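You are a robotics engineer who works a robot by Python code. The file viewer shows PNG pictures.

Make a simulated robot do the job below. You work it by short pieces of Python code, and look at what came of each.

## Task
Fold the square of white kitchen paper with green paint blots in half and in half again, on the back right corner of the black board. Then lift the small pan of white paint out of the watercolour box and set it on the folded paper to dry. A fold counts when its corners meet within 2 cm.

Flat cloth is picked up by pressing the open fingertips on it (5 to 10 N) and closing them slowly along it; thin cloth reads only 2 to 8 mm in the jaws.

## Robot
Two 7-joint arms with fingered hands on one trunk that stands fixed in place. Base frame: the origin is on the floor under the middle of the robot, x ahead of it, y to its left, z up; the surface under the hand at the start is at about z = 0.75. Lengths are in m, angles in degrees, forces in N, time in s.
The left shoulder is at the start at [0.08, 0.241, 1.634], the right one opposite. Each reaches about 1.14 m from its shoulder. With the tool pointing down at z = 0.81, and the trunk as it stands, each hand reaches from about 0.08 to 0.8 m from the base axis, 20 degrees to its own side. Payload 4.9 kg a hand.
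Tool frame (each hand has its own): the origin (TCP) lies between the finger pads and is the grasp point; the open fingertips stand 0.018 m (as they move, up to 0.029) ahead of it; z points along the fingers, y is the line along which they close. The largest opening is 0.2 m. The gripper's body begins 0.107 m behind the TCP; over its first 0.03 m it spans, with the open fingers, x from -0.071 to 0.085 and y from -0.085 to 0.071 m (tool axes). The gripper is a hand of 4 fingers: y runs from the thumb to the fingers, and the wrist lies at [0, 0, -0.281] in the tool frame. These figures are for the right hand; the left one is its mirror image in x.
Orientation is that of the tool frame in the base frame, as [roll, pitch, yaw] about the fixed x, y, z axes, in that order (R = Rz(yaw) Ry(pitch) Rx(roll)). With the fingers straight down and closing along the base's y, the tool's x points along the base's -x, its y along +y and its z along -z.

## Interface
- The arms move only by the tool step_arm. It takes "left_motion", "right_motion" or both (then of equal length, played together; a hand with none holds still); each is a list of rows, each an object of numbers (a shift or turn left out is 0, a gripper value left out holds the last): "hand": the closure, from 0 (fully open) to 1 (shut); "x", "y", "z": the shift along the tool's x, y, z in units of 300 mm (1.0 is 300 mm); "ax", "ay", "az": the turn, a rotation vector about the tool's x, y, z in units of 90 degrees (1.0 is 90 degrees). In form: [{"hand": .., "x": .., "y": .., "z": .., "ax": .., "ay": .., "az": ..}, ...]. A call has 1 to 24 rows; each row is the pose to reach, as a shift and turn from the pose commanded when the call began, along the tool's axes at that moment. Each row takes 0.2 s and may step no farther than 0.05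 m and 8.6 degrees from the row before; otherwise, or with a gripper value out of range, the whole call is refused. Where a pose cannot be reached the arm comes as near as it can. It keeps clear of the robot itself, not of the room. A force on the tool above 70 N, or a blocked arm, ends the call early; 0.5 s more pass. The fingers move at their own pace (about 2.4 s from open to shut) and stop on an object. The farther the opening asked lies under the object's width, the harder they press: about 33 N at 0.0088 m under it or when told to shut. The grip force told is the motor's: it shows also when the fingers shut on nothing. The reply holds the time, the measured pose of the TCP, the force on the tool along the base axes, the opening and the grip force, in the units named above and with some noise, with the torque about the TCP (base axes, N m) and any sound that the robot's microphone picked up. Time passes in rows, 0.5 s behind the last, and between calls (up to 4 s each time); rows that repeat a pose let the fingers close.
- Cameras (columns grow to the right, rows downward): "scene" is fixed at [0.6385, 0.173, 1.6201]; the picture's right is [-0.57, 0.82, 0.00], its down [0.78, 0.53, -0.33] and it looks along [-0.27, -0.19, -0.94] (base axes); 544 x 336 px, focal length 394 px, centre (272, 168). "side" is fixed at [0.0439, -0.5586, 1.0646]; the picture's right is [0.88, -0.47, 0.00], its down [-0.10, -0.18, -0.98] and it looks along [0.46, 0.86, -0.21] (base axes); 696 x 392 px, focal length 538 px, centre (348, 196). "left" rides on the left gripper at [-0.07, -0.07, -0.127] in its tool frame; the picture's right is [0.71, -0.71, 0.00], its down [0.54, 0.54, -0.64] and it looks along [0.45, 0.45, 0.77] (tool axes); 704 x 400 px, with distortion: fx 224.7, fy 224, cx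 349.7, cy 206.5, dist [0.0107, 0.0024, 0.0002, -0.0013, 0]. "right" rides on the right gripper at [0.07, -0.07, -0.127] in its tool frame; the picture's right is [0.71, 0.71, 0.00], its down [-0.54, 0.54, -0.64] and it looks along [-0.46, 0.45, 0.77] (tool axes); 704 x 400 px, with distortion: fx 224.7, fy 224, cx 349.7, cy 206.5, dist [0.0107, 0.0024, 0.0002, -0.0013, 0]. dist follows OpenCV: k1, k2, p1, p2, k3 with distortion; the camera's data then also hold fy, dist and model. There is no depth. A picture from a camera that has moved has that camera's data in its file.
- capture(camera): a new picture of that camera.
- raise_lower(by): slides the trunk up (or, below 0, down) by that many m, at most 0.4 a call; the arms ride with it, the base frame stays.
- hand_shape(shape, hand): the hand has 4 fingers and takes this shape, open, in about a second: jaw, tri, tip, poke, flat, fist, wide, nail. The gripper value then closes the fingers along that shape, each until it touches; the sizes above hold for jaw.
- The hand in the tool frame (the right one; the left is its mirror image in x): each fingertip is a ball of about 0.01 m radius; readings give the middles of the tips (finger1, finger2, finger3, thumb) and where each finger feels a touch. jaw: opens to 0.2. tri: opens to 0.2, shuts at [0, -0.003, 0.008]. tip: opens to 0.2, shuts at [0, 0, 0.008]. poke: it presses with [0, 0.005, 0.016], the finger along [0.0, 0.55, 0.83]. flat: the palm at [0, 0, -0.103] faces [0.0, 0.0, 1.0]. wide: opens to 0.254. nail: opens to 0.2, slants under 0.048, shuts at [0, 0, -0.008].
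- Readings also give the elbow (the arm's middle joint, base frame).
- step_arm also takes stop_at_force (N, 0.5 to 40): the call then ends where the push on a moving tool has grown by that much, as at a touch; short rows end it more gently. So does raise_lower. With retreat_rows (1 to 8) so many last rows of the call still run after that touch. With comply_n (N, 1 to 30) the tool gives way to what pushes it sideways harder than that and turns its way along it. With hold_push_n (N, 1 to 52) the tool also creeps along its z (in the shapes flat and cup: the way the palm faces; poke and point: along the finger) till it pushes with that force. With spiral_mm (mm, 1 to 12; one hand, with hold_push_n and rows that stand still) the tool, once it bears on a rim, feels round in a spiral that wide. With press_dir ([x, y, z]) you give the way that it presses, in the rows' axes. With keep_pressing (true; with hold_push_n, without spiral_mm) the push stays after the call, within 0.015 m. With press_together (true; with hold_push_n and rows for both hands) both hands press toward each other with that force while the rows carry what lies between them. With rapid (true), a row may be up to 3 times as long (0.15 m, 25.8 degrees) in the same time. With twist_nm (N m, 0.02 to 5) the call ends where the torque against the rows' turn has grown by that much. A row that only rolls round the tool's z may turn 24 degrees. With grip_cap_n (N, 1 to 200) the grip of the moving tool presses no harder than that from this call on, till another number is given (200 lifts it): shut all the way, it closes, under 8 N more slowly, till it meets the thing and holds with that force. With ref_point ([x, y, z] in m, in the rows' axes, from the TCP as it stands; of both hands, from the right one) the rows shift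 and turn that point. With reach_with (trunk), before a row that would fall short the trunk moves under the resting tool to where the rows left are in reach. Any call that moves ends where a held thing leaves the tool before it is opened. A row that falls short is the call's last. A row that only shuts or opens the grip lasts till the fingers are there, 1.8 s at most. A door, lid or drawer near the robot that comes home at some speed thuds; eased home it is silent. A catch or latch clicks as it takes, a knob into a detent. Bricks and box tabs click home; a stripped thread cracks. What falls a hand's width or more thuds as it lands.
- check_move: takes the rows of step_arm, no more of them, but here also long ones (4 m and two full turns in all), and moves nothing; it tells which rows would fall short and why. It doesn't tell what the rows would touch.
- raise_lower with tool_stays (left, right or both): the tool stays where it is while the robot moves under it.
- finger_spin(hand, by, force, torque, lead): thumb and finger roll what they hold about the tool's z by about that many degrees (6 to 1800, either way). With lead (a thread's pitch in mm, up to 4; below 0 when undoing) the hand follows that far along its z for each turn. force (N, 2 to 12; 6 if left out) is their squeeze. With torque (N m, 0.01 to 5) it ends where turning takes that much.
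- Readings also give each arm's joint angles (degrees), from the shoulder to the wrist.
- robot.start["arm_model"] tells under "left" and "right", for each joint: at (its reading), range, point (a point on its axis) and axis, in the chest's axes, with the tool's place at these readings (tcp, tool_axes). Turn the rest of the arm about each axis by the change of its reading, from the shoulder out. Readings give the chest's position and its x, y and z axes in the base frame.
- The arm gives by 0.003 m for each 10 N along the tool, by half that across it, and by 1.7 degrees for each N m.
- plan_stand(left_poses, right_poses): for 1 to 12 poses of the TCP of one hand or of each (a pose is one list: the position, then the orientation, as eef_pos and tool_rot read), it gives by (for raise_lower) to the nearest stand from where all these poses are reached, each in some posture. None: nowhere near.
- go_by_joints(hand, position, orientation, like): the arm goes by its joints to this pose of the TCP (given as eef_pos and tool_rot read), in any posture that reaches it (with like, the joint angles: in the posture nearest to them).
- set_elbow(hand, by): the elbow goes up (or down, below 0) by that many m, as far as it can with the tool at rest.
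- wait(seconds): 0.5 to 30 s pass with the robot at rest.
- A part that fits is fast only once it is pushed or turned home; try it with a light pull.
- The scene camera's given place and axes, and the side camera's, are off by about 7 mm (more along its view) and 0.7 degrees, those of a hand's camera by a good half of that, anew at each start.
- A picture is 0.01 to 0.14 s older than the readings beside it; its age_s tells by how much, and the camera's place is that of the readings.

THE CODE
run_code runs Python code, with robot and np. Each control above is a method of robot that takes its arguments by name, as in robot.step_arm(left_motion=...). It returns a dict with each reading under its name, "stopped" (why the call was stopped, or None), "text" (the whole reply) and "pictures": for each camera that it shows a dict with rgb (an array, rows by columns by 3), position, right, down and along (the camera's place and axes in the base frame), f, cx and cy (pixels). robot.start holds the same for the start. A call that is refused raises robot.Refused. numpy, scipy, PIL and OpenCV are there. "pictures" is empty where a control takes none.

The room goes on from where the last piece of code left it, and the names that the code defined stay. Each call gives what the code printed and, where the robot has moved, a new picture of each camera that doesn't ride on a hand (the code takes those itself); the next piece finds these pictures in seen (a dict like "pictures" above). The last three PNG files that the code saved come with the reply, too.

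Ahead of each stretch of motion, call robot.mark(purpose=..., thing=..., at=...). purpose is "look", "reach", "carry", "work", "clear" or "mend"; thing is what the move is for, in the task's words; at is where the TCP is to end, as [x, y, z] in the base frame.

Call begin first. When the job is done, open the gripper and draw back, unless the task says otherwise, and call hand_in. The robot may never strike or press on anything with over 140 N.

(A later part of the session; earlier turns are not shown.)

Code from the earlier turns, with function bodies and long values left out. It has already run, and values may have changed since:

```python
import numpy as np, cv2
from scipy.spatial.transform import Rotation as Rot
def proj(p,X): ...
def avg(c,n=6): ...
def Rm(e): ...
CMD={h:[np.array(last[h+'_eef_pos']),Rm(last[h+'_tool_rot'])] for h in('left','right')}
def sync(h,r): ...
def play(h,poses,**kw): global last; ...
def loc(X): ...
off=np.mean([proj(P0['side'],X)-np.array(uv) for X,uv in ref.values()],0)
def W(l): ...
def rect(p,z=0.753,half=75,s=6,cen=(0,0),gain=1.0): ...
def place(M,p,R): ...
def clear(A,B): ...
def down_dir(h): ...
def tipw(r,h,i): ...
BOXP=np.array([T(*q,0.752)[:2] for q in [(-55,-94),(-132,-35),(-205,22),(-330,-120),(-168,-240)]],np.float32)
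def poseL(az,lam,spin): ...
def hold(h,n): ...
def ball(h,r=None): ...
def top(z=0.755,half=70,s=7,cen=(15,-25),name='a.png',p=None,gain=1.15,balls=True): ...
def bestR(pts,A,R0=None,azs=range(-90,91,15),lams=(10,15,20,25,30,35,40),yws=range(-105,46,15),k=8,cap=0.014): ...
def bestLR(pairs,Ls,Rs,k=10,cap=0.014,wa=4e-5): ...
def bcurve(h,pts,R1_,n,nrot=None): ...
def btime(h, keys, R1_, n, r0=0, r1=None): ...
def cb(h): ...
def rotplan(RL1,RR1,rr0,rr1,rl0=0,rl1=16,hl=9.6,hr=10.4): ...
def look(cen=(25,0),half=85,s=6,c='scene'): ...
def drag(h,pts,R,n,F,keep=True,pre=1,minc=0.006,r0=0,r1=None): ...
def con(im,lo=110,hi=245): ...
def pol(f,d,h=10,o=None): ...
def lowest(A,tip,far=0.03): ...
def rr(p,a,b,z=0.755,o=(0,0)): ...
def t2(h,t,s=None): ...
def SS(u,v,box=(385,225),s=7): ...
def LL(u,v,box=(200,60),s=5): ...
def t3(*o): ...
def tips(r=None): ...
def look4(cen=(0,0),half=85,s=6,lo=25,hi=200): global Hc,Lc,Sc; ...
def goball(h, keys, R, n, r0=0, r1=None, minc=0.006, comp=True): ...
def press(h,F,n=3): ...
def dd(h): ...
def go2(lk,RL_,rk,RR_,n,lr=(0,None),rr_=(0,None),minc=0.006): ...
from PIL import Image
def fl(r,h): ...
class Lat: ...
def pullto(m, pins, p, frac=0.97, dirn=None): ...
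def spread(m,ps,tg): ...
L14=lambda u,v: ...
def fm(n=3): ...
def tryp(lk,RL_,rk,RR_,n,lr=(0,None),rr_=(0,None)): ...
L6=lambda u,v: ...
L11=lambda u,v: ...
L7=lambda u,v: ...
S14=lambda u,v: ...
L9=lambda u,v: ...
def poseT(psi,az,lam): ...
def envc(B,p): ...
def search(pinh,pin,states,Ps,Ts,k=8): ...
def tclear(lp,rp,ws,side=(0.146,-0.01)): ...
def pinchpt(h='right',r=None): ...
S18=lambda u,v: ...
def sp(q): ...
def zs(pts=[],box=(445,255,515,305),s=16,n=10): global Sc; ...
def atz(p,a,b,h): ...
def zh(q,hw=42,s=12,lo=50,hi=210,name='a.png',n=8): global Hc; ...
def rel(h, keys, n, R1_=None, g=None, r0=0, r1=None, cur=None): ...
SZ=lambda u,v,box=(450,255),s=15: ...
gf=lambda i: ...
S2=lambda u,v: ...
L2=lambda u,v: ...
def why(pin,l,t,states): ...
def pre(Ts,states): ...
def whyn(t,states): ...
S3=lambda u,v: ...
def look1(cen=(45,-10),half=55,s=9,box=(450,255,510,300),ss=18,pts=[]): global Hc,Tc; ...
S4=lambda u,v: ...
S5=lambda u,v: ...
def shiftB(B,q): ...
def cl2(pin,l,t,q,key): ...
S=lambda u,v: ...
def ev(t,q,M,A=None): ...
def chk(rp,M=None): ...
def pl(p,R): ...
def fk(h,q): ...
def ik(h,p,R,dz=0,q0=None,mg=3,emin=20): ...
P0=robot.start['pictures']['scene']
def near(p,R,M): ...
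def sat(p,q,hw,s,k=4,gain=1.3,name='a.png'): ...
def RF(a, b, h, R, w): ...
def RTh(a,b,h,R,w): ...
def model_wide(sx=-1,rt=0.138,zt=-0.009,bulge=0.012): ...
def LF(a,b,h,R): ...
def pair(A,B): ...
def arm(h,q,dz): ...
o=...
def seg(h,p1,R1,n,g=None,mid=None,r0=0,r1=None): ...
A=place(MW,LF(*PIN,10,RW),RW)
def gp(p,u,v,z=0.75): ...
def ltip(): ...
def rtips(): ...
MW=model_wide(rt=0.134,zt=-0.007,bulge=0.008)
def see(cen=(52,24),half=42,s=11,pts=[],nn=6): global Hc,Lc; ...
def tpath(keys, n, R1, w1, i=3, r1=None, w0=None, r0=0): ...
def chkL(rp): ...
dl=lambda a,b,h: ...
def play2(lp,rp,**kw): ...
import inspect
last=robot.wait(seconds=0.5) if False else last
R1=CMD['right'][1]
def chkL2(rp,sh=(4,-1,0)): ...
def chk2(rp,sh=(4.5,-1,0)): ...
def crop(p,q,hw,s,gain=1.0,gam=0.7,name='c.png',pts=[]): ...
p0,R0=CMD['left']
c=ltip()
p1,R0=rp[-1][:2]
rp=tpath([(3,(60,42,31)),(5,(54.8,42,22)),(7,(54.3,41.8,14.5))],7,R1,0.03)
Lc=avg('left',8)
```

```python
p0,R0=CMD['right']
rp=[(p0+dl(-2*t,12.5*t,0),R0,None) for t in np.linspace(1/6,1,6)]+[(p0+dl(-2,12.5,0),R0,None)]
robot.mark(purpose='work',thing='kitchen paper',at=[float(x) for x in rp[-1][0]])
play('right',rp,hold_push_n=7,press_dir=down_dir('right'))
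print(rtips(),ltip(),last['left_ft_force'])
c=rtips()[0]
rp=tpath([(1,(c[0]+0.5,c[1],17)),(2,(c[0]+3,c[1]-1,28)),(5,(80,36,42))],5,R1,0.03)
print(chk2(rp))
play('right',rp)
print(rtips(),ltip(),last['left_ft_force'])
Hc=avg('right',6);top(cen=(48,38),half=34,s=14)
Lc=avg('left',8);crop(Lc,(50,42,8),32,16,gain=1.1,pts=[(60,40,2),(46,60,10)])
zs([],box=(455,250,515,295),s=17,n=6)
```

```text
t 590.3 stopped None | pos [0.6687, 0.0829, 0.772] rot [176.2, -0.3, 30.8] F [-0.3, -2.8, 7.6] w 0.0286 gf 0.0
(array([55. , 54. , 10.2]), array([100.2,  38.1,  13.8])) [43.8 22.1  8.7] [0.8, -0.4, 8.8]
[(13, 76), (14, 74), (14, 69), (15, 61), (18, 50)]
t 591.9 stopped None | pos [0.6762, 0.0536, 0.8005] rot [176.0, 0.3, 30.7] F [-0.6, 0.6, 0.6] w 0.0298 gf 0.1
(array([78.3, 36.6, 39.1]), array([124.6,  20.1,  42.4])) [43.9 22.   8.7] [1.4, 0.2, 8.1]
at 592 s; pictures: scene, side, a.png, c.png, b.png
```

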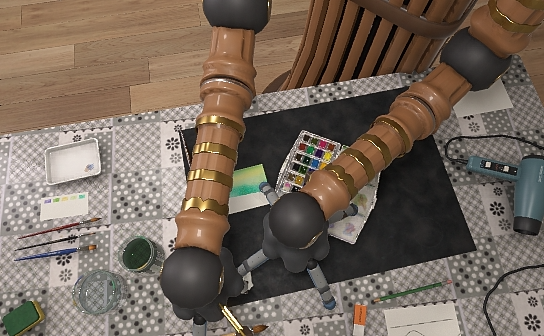

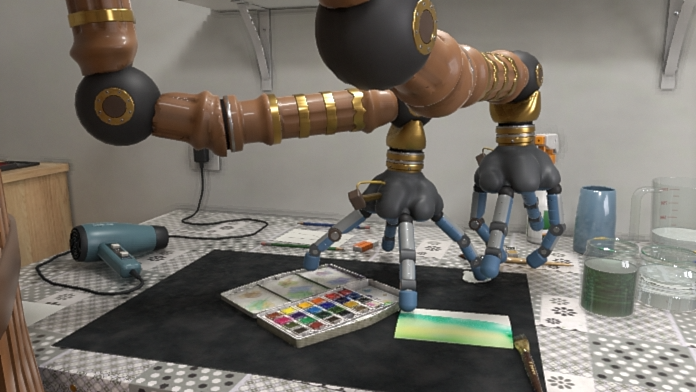

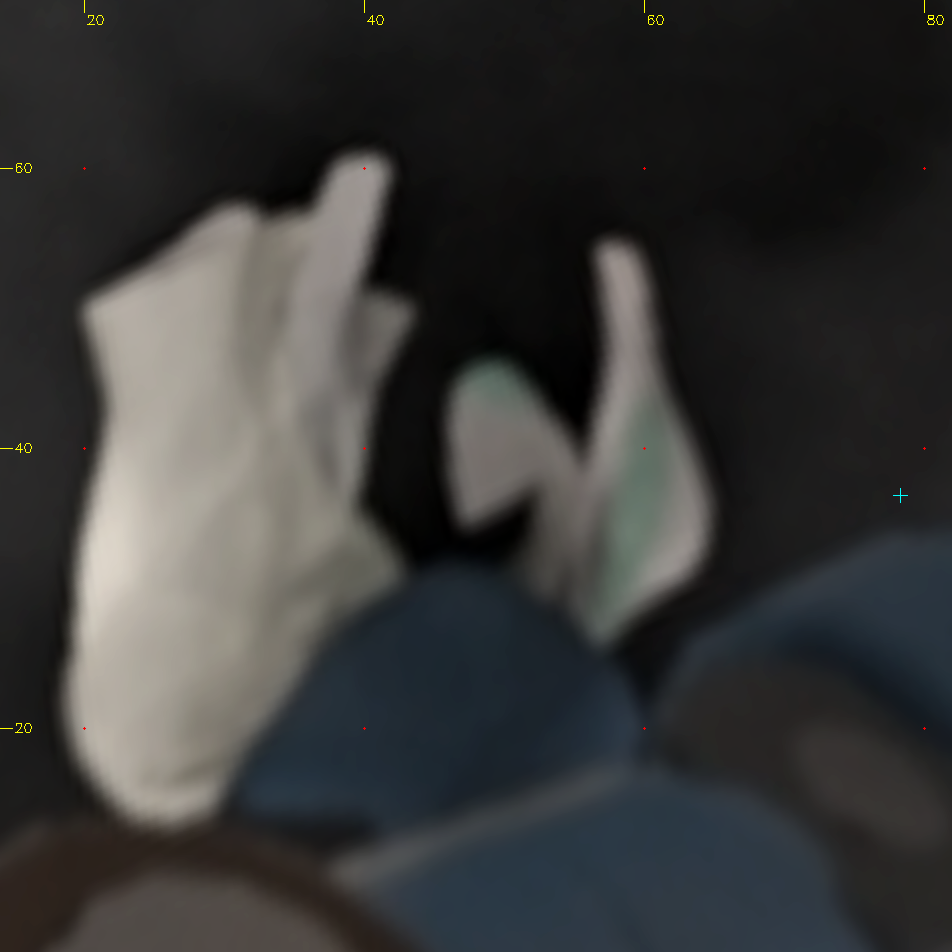

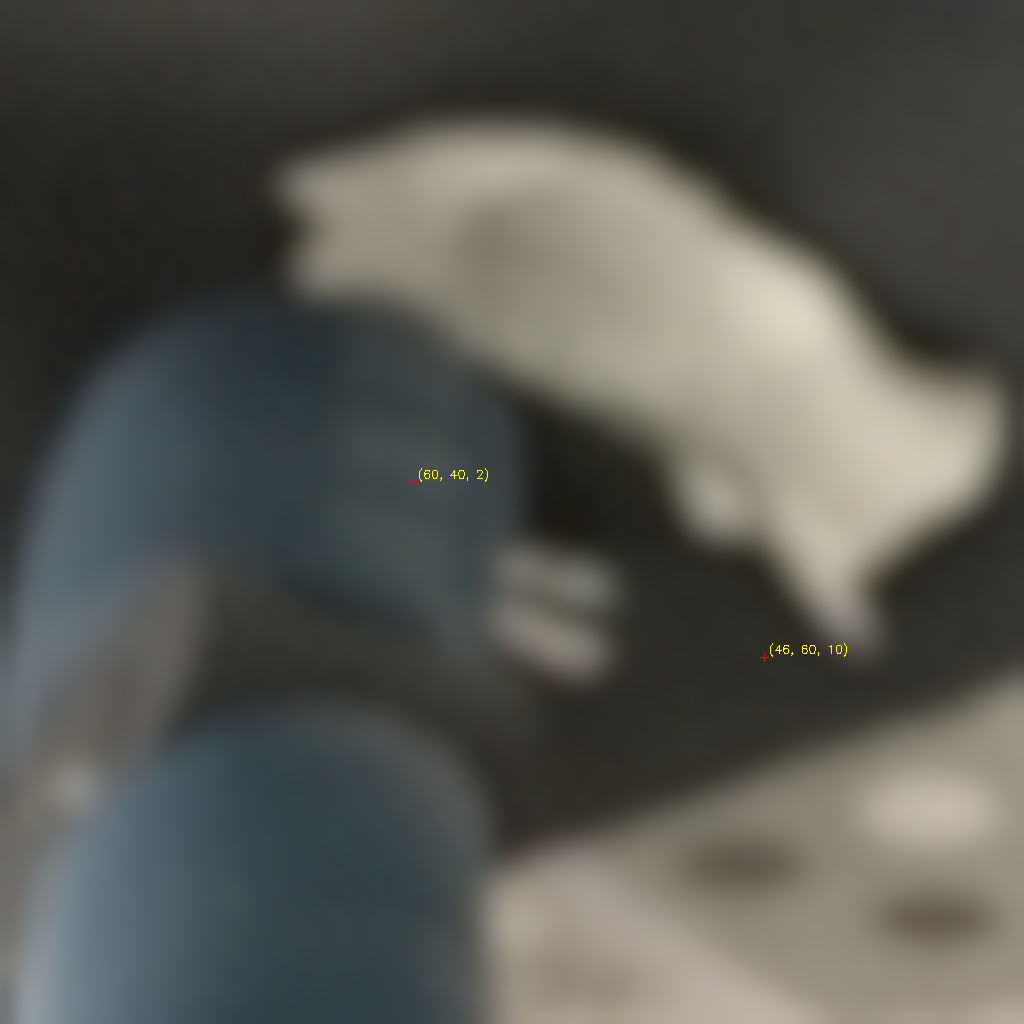

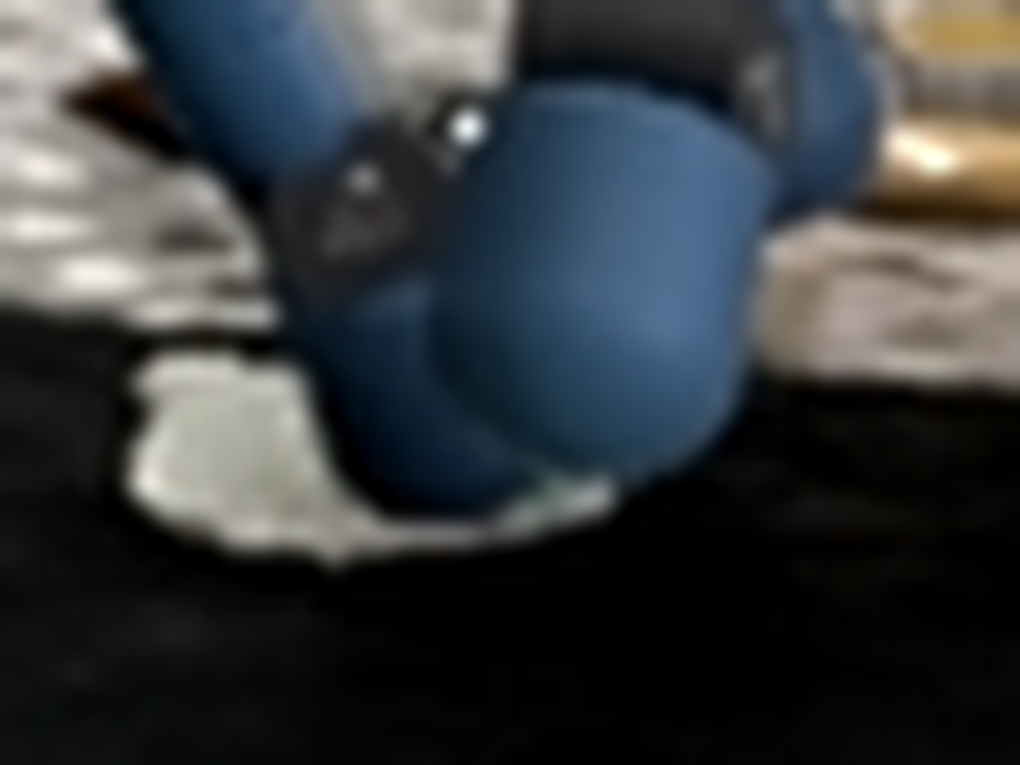

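```python
def ray(p,u,v):
    import cv2
    if 'dist' in p:
        K=np.array([[p['f'],0,p['cx']],[0,p.get('fy',p['f']),p['cy']],[0,0,1]]);x,y=cv2.undistortPoints(np.array([[[u,v]]],float),K,np.array(p['dist'],float))[0,0]
    else: x,y=(u-p['cx'])/p['f'],(v-p['cy'])/p['f']
    d=np.array(p['along'])+np.array(p['right'])*x+np.array(p['down'])*y
    return np.array(p['position']),d/np.linalg.norm(d)
def cross(a,b):
    (o1,d1),(o2,d2)=a,b;t=np.linalg.lstsq(np.c_[d1,-d2],o2-o1,rcond=None)[0]
    return np.round(loc(o1+d1*t[0]),1),np.round(loc(o2+d2*t[1]),1)
def rayH(p,a,b,h=3):
    o=np.array(p['position']);d=W((a,b,h))-o;return o,d/np.linalg.norm(d)
def rayC(p,q,hw,s,x,y):
    u,v=proj(p,W(q));u,v=int(u),int(v);return ray(p,u-hw+x/s-0.5,v-hw+y/s-0.5)
for n,ap,px in [('Cfold',(49,46),(612,588)),('D',(58,54.5),(600,665)),('A',(40,60.5),(865,640)),('B',(43.3,50),(725,535)),('v1',(20.3,50),(1000,390))]:
    print(n,cross(rayH(Hc,*ap),rayC(Lc,(50,42,8),32,16,*px)))
print(np.round(loc(np.array(Hc['position']))),np.round(loc(np.array(Lc['position']))))
```

```text
Cfold (array([49.2, 48.8,  9.3]), array([48.9, 49. ,  9.2]))
D (array([57.9, 56.5,  8. ]), array([57.8, 56.5,  8. ]))
A (array([40.5, 62.8,  9.4]), array([40.2, 63.1,  9.4]))
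B (array([43.5, 51.5,  6.4]), array([42.9, 52. ,  6.2]))
v1 (array([20.7, 50.9,  5. ]), array([19.8, 51.7,  4.9]))
[ 53. 121. 169.] [-133.  -90.  141.]
at 592 s; pictures: none, as the robot has not moved
```

```python
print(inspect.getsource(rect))
p=P0 if isinstance(P0,dict) and 'rgb' in P0 else P0['scene']
im=rect(p,0.753,90,5,(40,0),1.0).astype(np.float32)
g=im.mean(2,keepdims=True);Image.fromarray(np.clip(g+(im-g)*3,0,255).astype(np.uint8)).save('a.png')
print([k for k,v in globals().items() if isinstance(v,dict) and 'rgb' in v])
Hc=avg('right',16);im=rect(Hc,0.761,16,28,(52,44),1.3).astype(np.float32)
g=im.mean(2,keepdims=True);Image.fromarray(np.clip(g+(im-g)*2,0,255).astype(np.uint8)).save('b.png')
```

```text
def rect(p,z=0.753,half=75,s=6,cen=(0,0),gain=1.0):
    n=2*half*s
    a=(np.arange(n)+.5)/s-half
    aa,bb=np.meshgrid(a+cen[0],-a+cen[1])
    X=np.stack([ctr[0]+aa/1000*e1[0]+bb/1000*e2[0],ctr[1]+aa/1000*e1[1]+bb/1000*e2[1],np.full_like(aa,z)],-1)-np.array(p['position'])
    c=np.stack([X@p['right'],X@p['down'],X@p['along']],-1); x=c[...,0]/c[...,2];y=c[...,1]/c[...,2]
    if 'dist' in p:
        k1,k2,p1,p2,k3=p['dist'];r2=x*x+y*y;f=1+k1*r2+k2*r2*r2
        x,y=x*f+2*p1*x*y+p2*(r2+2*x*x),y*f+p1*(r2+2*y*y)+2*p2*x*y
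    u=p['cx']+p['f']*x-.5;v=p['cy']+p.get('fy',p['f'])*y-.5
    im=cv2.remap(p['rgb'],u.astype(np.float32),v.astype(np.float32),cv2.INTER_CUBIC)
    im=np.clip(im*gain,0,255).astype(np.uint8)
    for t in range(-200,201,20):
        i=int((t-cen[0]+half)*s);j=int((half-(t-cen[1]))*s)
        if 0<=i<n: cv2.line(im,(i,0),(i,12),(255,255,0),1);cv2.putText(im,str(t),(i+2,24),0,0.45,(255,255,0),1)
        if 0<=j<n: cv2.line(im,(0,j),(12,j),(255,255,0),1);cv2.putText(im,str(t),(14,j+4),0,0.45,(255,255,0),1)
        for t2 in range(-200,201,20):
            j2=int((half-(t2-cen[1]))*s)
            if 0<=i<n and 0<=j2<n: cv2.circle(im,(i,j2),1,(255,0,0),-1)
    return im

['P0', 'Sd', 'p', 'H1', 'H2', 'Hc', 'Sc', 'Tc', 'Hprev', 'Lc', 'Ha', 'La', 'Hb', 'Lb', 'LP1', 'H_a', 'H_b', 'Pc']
at 592 s; pictures: a.png, b.png
```

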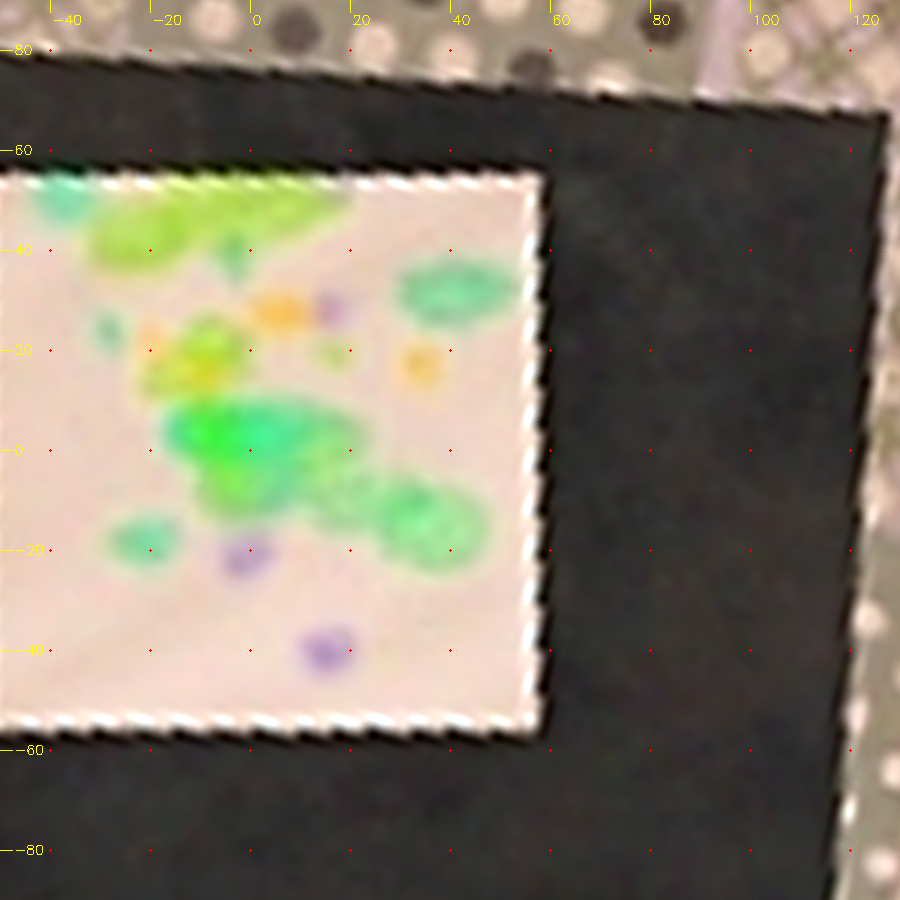

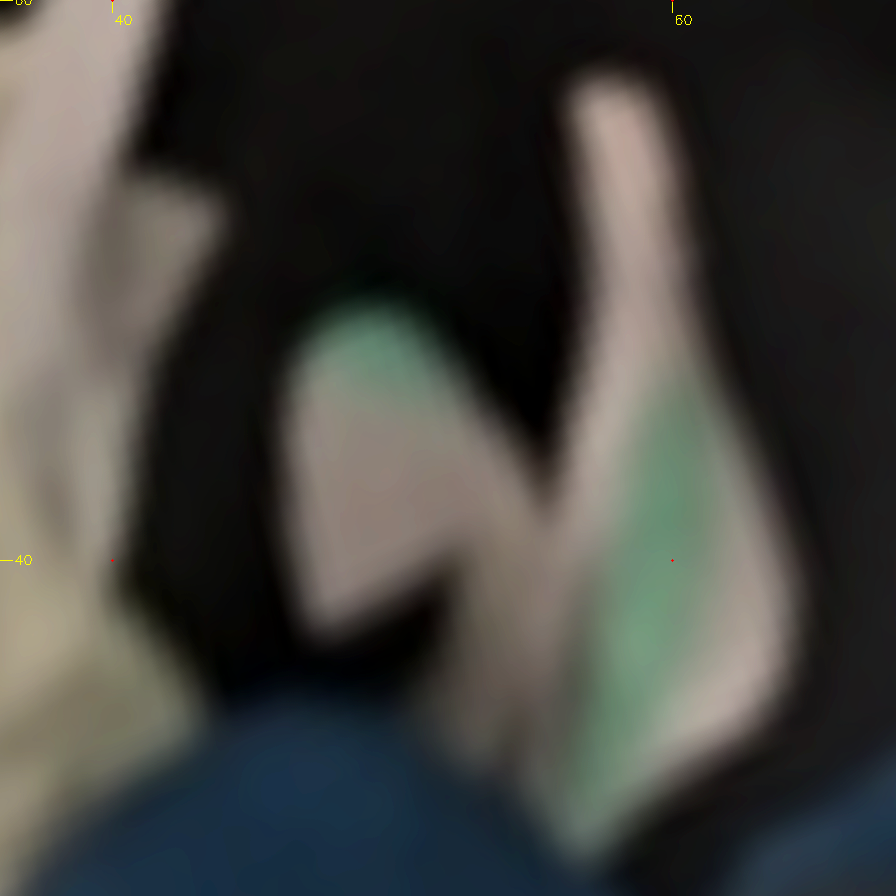

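```python
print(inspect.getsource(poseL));print([np.round(loc(tipw(last,'left',i))) for i in range(4)])
print(np.shape(BOXP), np.round(loc(np.array(BOXP)[:,:3].min(0))) if np.ndim(BOXP)==2 else BOXP)
A=place(MW,np.array(last['left_eef_pos']),Rm(last['left_tool_rot']));print(clear(A,np.array(BOXP)))
o=np.array(last['left_fingertips'][1])
for az in (192,200,208):
  for lam in (-4,-6):
    R=poseL(az,lam,0);p=W((21.5,22,9))-R@o
    print(az,lam,round(clear(place(MW,p,R),np.array(BOXP))*1000),[np.round(loc(p+R@np.array(t))).tolist() for t in last['left_fingertips']])
```

```text
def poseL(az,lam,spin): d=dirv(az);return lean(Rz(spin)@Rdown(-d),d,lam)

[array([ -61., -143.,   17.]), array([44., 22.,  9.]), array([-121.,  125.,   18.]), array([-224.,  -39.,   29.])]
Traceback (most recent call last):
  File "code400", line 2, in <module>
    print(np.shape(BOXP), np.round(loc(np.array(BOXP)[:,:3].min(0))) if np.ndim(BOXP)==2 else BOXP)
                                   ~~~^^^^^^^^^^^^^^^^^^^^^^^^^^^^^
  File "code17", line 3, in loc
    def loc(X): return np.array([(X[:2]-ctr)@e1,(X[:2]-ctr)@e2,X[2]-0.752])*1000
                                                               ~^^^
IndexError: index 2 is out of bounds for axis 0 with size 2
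at 592 s; pictures: none, as the robot has not moved
```

```python
print(np.array(BOXP))
BP=np.array(BOXP,np.float32)[:,:2]
if np.abs(BP).max()<2: BP=np.array([loc(np.r_[b,0.752])[:2] for b in BP],np.float32)
o=np.array(last['left_fingertips'][1])
for az in (192,200,208):
  for lam in (-4,-6):
    R=poseL(az,lam,0);p=W((21.5,22,9))-R@o
    ts=[loc(p+R@np.array(t)) for t in last['left_fingertips']]
    print(az,lam,[(np.round(t).tolist(),round(-cv2.pointPolygonTest(BP,(float(t[0]),float(t[1])),True))) for t in ts])
```

```text
[[0.4774 0.0581]
 [0.4552 0.1526]
 [0.4349 0.2429]
 [0.2482 0.2123]
 [0.2974 0.0168]]
192 -4 [([-85.0, -142.0, 19.0], 5), ([21.0, 22.0, 9.0], 139), ([-142.0, 127.0, 19.0], 122), ([-247.0, -36.0, 32.0], -7)]
192 -6 [([-85.0, -142.0, 24.0], 6), ([21.0, 22.0, 9.0], 139), ([-142.0, 127.0, 24.0], 122), ([-246.0, -36.0, 41.0], -7)]
200 -4 [([-62.0, -155.0, 19.0], 32), ([21.0, 22.0, 9.0], 139), ([-155.0, 103.0, 19.0], 95), ([-236.0, -73.0, 32.0], -39)]
200 -6 [([-61.0, -155.0, 24.0], 33), ([21.0, 22.0, 9.0], 139), ([-155.0, 103.0, 24.0], 95), ([-235.0, -72.0, 41.0], -40)]
208 -4 [([-36.0, -165.0, 19.0], 58), ([21.0, 22.0, 9.0], 139), ([-165.0, 78.0, 19.0], 69), ([-220.0, -108.0, 32.0], -74)]
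208 -6 [([-36.0, -165.0, 24.0], 59), ([21.0, 22.0, 9.0], 139), ([-165.0, 78.0, 24.0], 69), ([-220.0, -107.0, 41.0], -74)]
at 592 s; pictures: none, as the robot has not moved
```

```python
def lpath(keys,n,R1=None,r0=0,r1=None):
    from scipy.interpolate import PchipInterpolator as PI
    p0,R0=CMD['left'];o=np.array([0,0.137,-0.009]);R1=R0 if R1 is None else R1;r1=r1 or n
    f=PI([0]+[k[0] for k in keys],np.array([p0+R0@o]+[W(k[1]) for k in keys]));rv=Rot.from_matrix(R1@R0.T).as_rotvec();out=[]
    for j in range(1,n+1):
        t=np.clip((j-r0)/(r1-r0),0,1);t=0.7*t+0.3*(3*t*t-2*t**3);R=Rot.from_rotvec(rv*t).as_matrix()@R0
        out.append((f(min(j,keys[-1][0]))-R@o,R,None))
    return out
p0,R0=CMD['left'];ct=loc(p0+R0@np.array([0,0.137,-0.009]));print(ct)
RW2=poseL(202,-6,0)
rp=lpath([(2,(44,21.3,9)),(3,(44.5,21,16)),(5,(39,20,28)),(7,(25,21,28)),(9,(21.8,21.5,19)),(11,(21.5,21.5,12)),(14,(19,21,3))],15,RW2,r0=3,r1=7)
robot.mark(purpose='work',thing='kitchen paper',at=[float(x) for x in rp[-1][0]])
play('left',rp)
print(ltip(),last['left_ft_force'],[np.round(loc(tipw(last,'left',i))) for i in range(4)])
Hc=avg('right',6);top(cen=(46,36),half=34,s=14)
Lc=avg('left',8);crop(Lc,(46,42,8),32,16,gain=1.1,pts=[(60,40,2),(46,60,10)])
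zs([],box=(450,250,510,295),s=17,n=6)
```

```text
[41.3613 20.7447  0.2303]
t 594.9 stopped None | pos [0.4764, 0.1395, 0.7641] rot [-175.4, -0.1, 72.4] F [-0.2, -0.1, 5.5] w 0.2532 gf 0.0
[21.4 20.   9.6] [-0.2, -0.1, 5.5] [array([ -56., -160.,   21.]), array([21., 20., 10.]), array([-158.,   96.,   21.]), array([-233.,  -82.,   35.])]
at 595 s; pictures: scene, side, a.png, c.png, b.png
```

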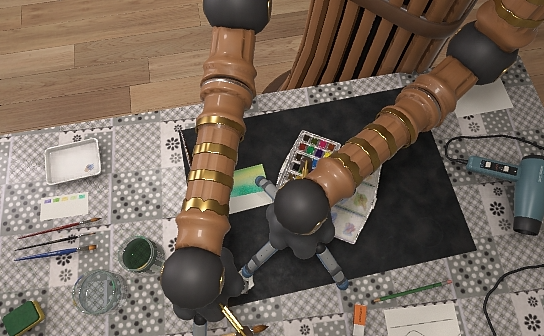

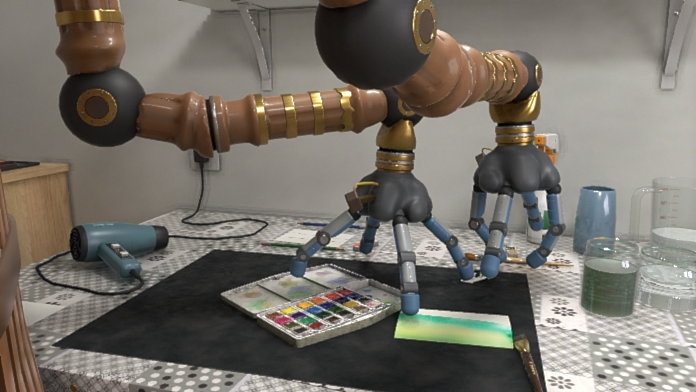

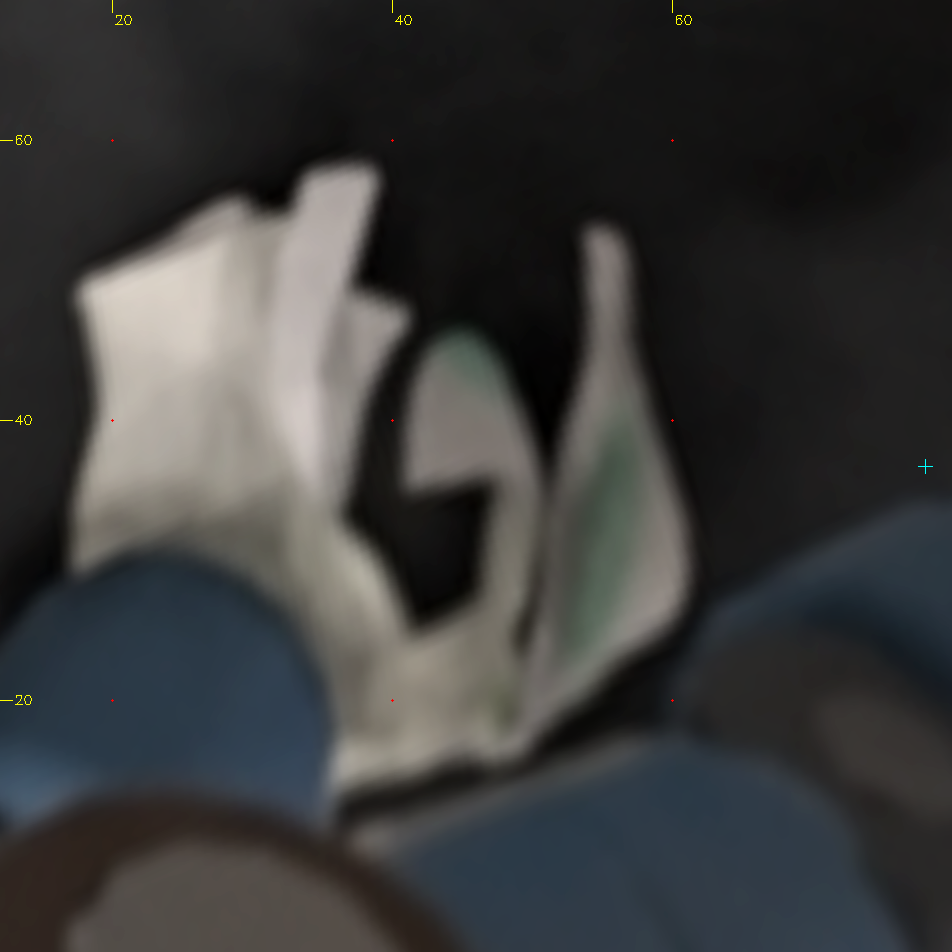

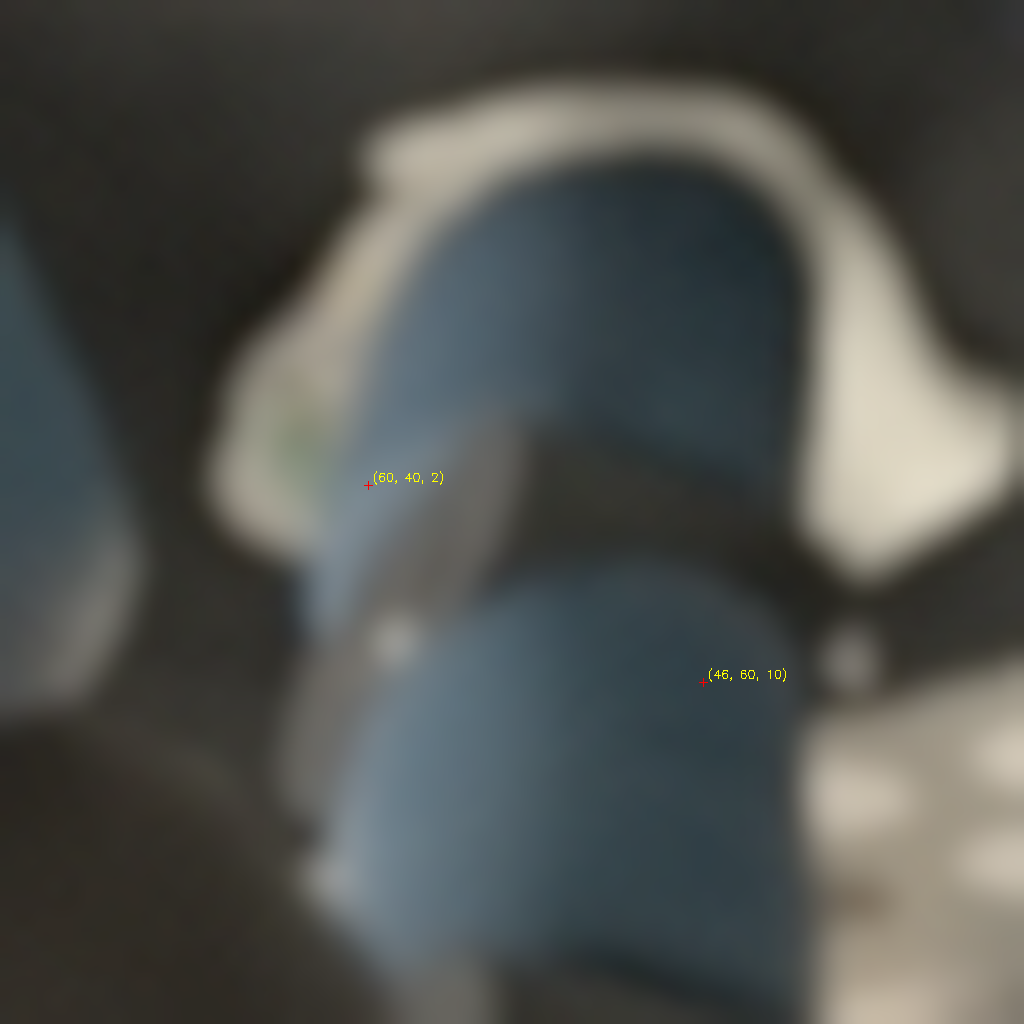

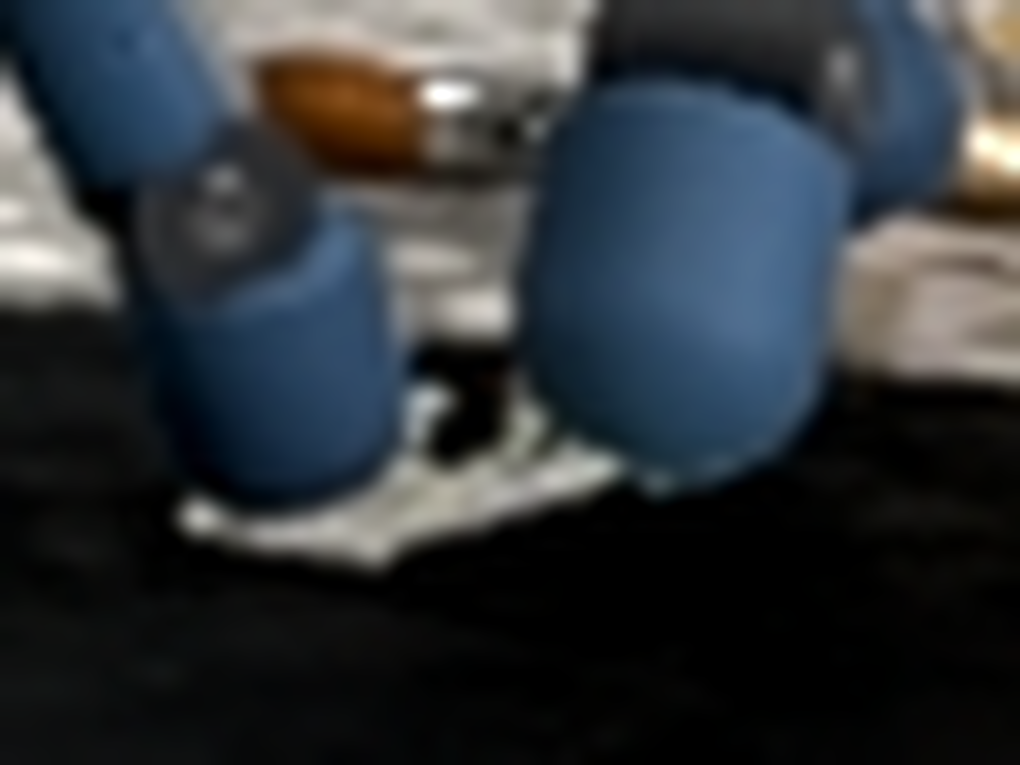

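```python
H_c=Hc
Sc=avg('side',24)
box=(468,264,492,284);s=44
im=cv2.resize(Sc['rgb'][box[1]:box[3],box[0]:box[2]].astype(np.float32),None,fx=s,fy=s,interpolation=cv2.INTER_CUBIC)
im=(np.clip(im/255,0,1)**0.55*255).astype(np.uint8).copy()
def onray(p,a,b,h):
    o=loc(np.array(p['position']));return o+(np.array([a,b,3])-o)*(o[2]-h)/(o[2]-3)
for (a,b),col in [((41,35),(255,0,0)),((45,46.5),(0,255,0)),((47.5,36.5),(0,128,255)),((55,54),(255,0,255)),((41.3,47.5),(255,255,0)),((48,15),(0,255,255)),((61,28),(255,128,0))]:
    for h in (0,4,8,12,16,20):
        u,v=np.array(proj(Sc,W(onray(Hc,a,b,h))))-off;c=(int((u-box[0]+0.5)*s),int((v-box[1]+0.5)*s))
        cv2.drawMarker(im,c,col,cv2.MARKER_CROSS,8,1);cv2.putText(im,str(h),(c[0]+4,c[1]-4),0,0.4,col,1)
Image.fromarray(im).save('b.png')
```

```text
at 595 s; pictures: b.png
```

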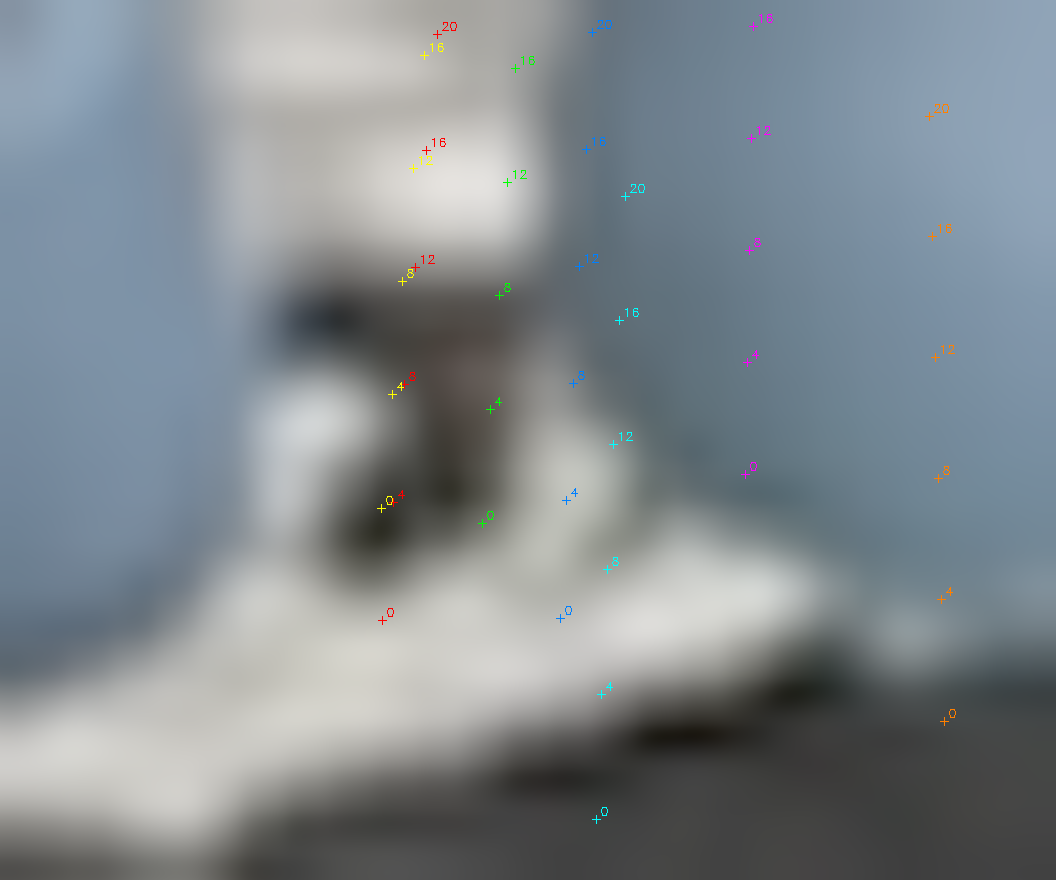

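```python
keys=[(3,(50,24,36)),(5,(44.5,25.5,25)),(7,(43.5,27,17.5))]
for psi in (-20,-35):
    R2=poseT(psi,psi,-6)
    rp=tpath(keys,7,R2,0.03,r1=3)
    print(psi,chk2(rp,(3,-0.5,0)))
print(rtips(),loc(CMD['right'][0])-loc(np.array(last['right_eef_pos'])))
```

```text
-20 [(23, 54), (13, 60), (7, 64), (2, 67), (-1, 68), (-2, 69), (-3, 69)]
-35 [(24, 52), (15, 59), (10, 65), (5, 67), (2, 68), (1, 69), (0, 69)]
(array([78.1, 36.7, 38.9]), array([124.4,  20.2,  42.2])) [ 0.8499 -0.1654  3.5681]
at 595 s; pictures: none, as the robot has not moved
```

```python
R2=poseT(-42,-42,-6)
keys=[(3,(51,23,37)),(5,(45.5,24.5,26)),(7,(44.5,25.5,18.5))]
rp=tpath(keys,8,R2,0.03,r1=4)
cl=chk2(rp,(3,-0.5,0));print(cl)
if min(c[0] for c in cl)>=1:
    robot.mark(purpose='work',thing='kitchen paper',at=[float(x) for x in rp[-1][0]])
    play('right',rp)
    print(rtips(),ltip(),last['left_ft_force'])
    Hc=avg('right',6);top(cen=(46,36),half=34,s=14)
    zs([],box=(450,250,510,295),s=17,n=6);print(np.round(loc(np.array(Hc['position']))))
```

```text
[(24, 51), (16, 57), (11, 63), (7, 68), (3, 69), (2, 70), (1, 70), (1, 70)]
t 596.8 stopped None | pos [0.6346, 0.0644, 0.7803] rot [173.8, -0.1, 8.6] F [-0.1, -0.1, 0.1] w 0.0298 gf 0.0
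(array([44.4, 26.6, 17.9]), array([80.9, -6. , 23.1])) [21.6 19.9  9.5] [0.0, -0.4, 4.9]
[ 49. 116. 147.]
at 597 s; pictures: scene, side, a.png, b.png
```

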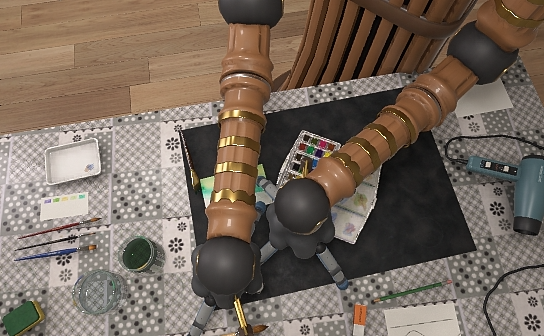

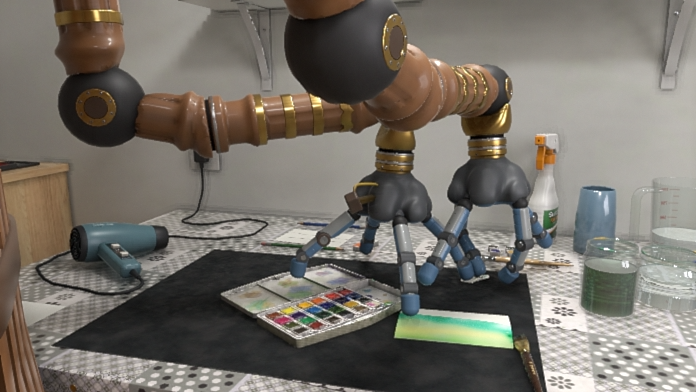

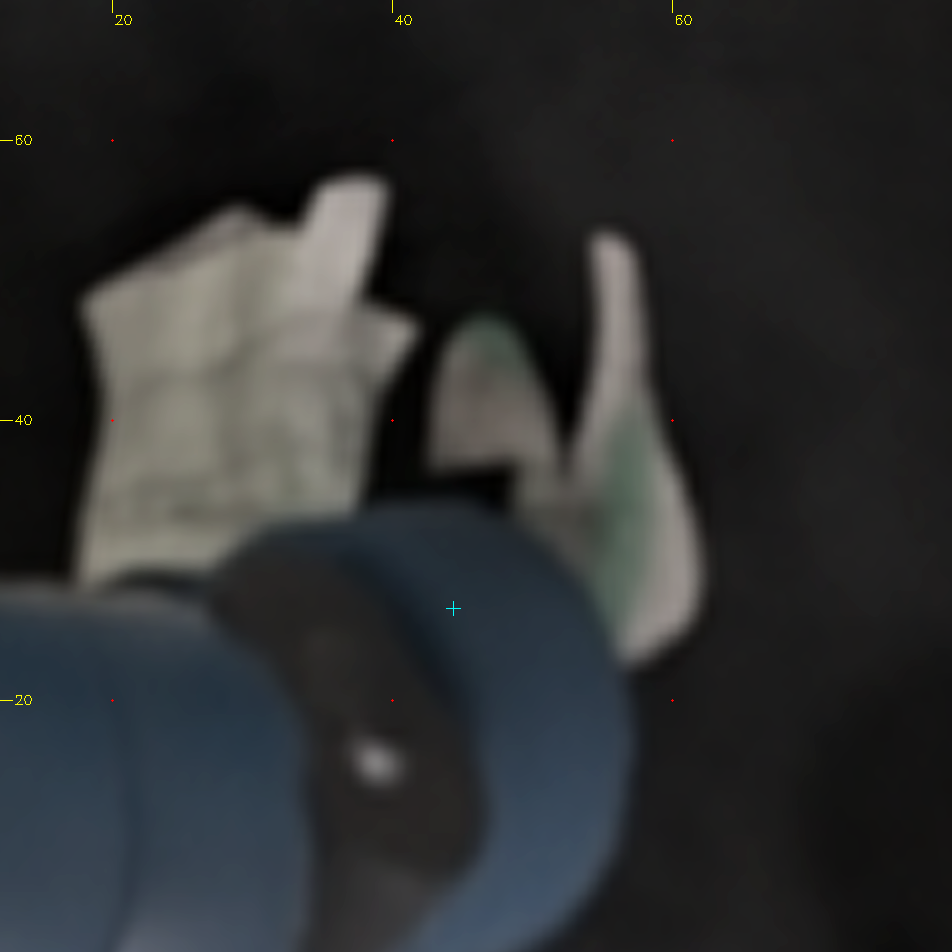

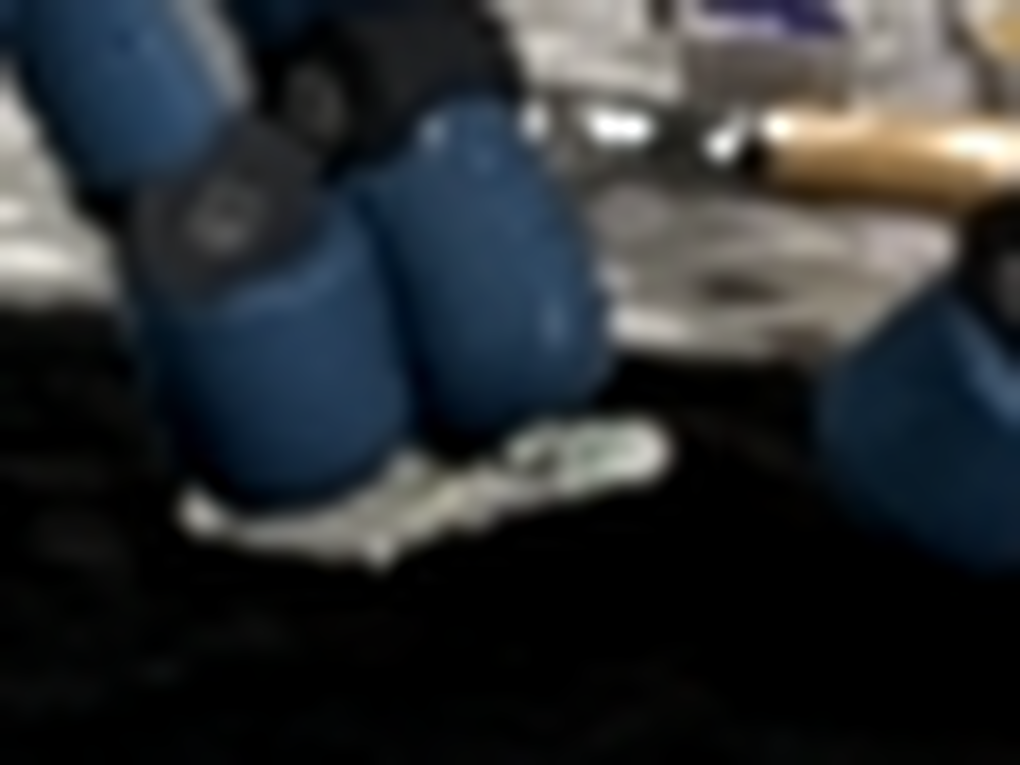

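```python
rp=tpath([(1,(44,29,16.8)),(2,(44.2,31.5,16.5)),(4,(45.5,36,17.5))],5,R2,0.03)
print(chk2(rp,(3,-0.5,0)))
robot.mark(purpose='work',thing='kitchen paper',at=[float(x) for x in rp[-1][0]])
play('right',rp)
print(rtips(),ltip(),last['left_ft_force'])
Hc=avg('right',6);top(cen=(46,40),half=30,s=16)
Lc=avg('left',8);crop(Lc,(46,46,8),32,16,gain=1.4,pts=[(60,40,2),(46,60,10)])
zs([],box=(450,250,510,295),s=17,n=6)
```

```text
[(3, 71), (4, 72), (6, 73), (9, 73), (9, 73)]
t 598.2 stopped None | pos [0.6412, 0.0705, 0.7814] rot [173.8, -0.1, 8.6] F [-0.7, -0.3, 0.8] w 0.0298 gf 0.0
(array([45.6, 35.5, 19. ]), array([82.2,  2.9, 24.2])) [22.7 21.4  8.9] [0.2, -0.3, 5.0]
at 598 s; pictures: scene, side, a.png, c.png, b.png
```

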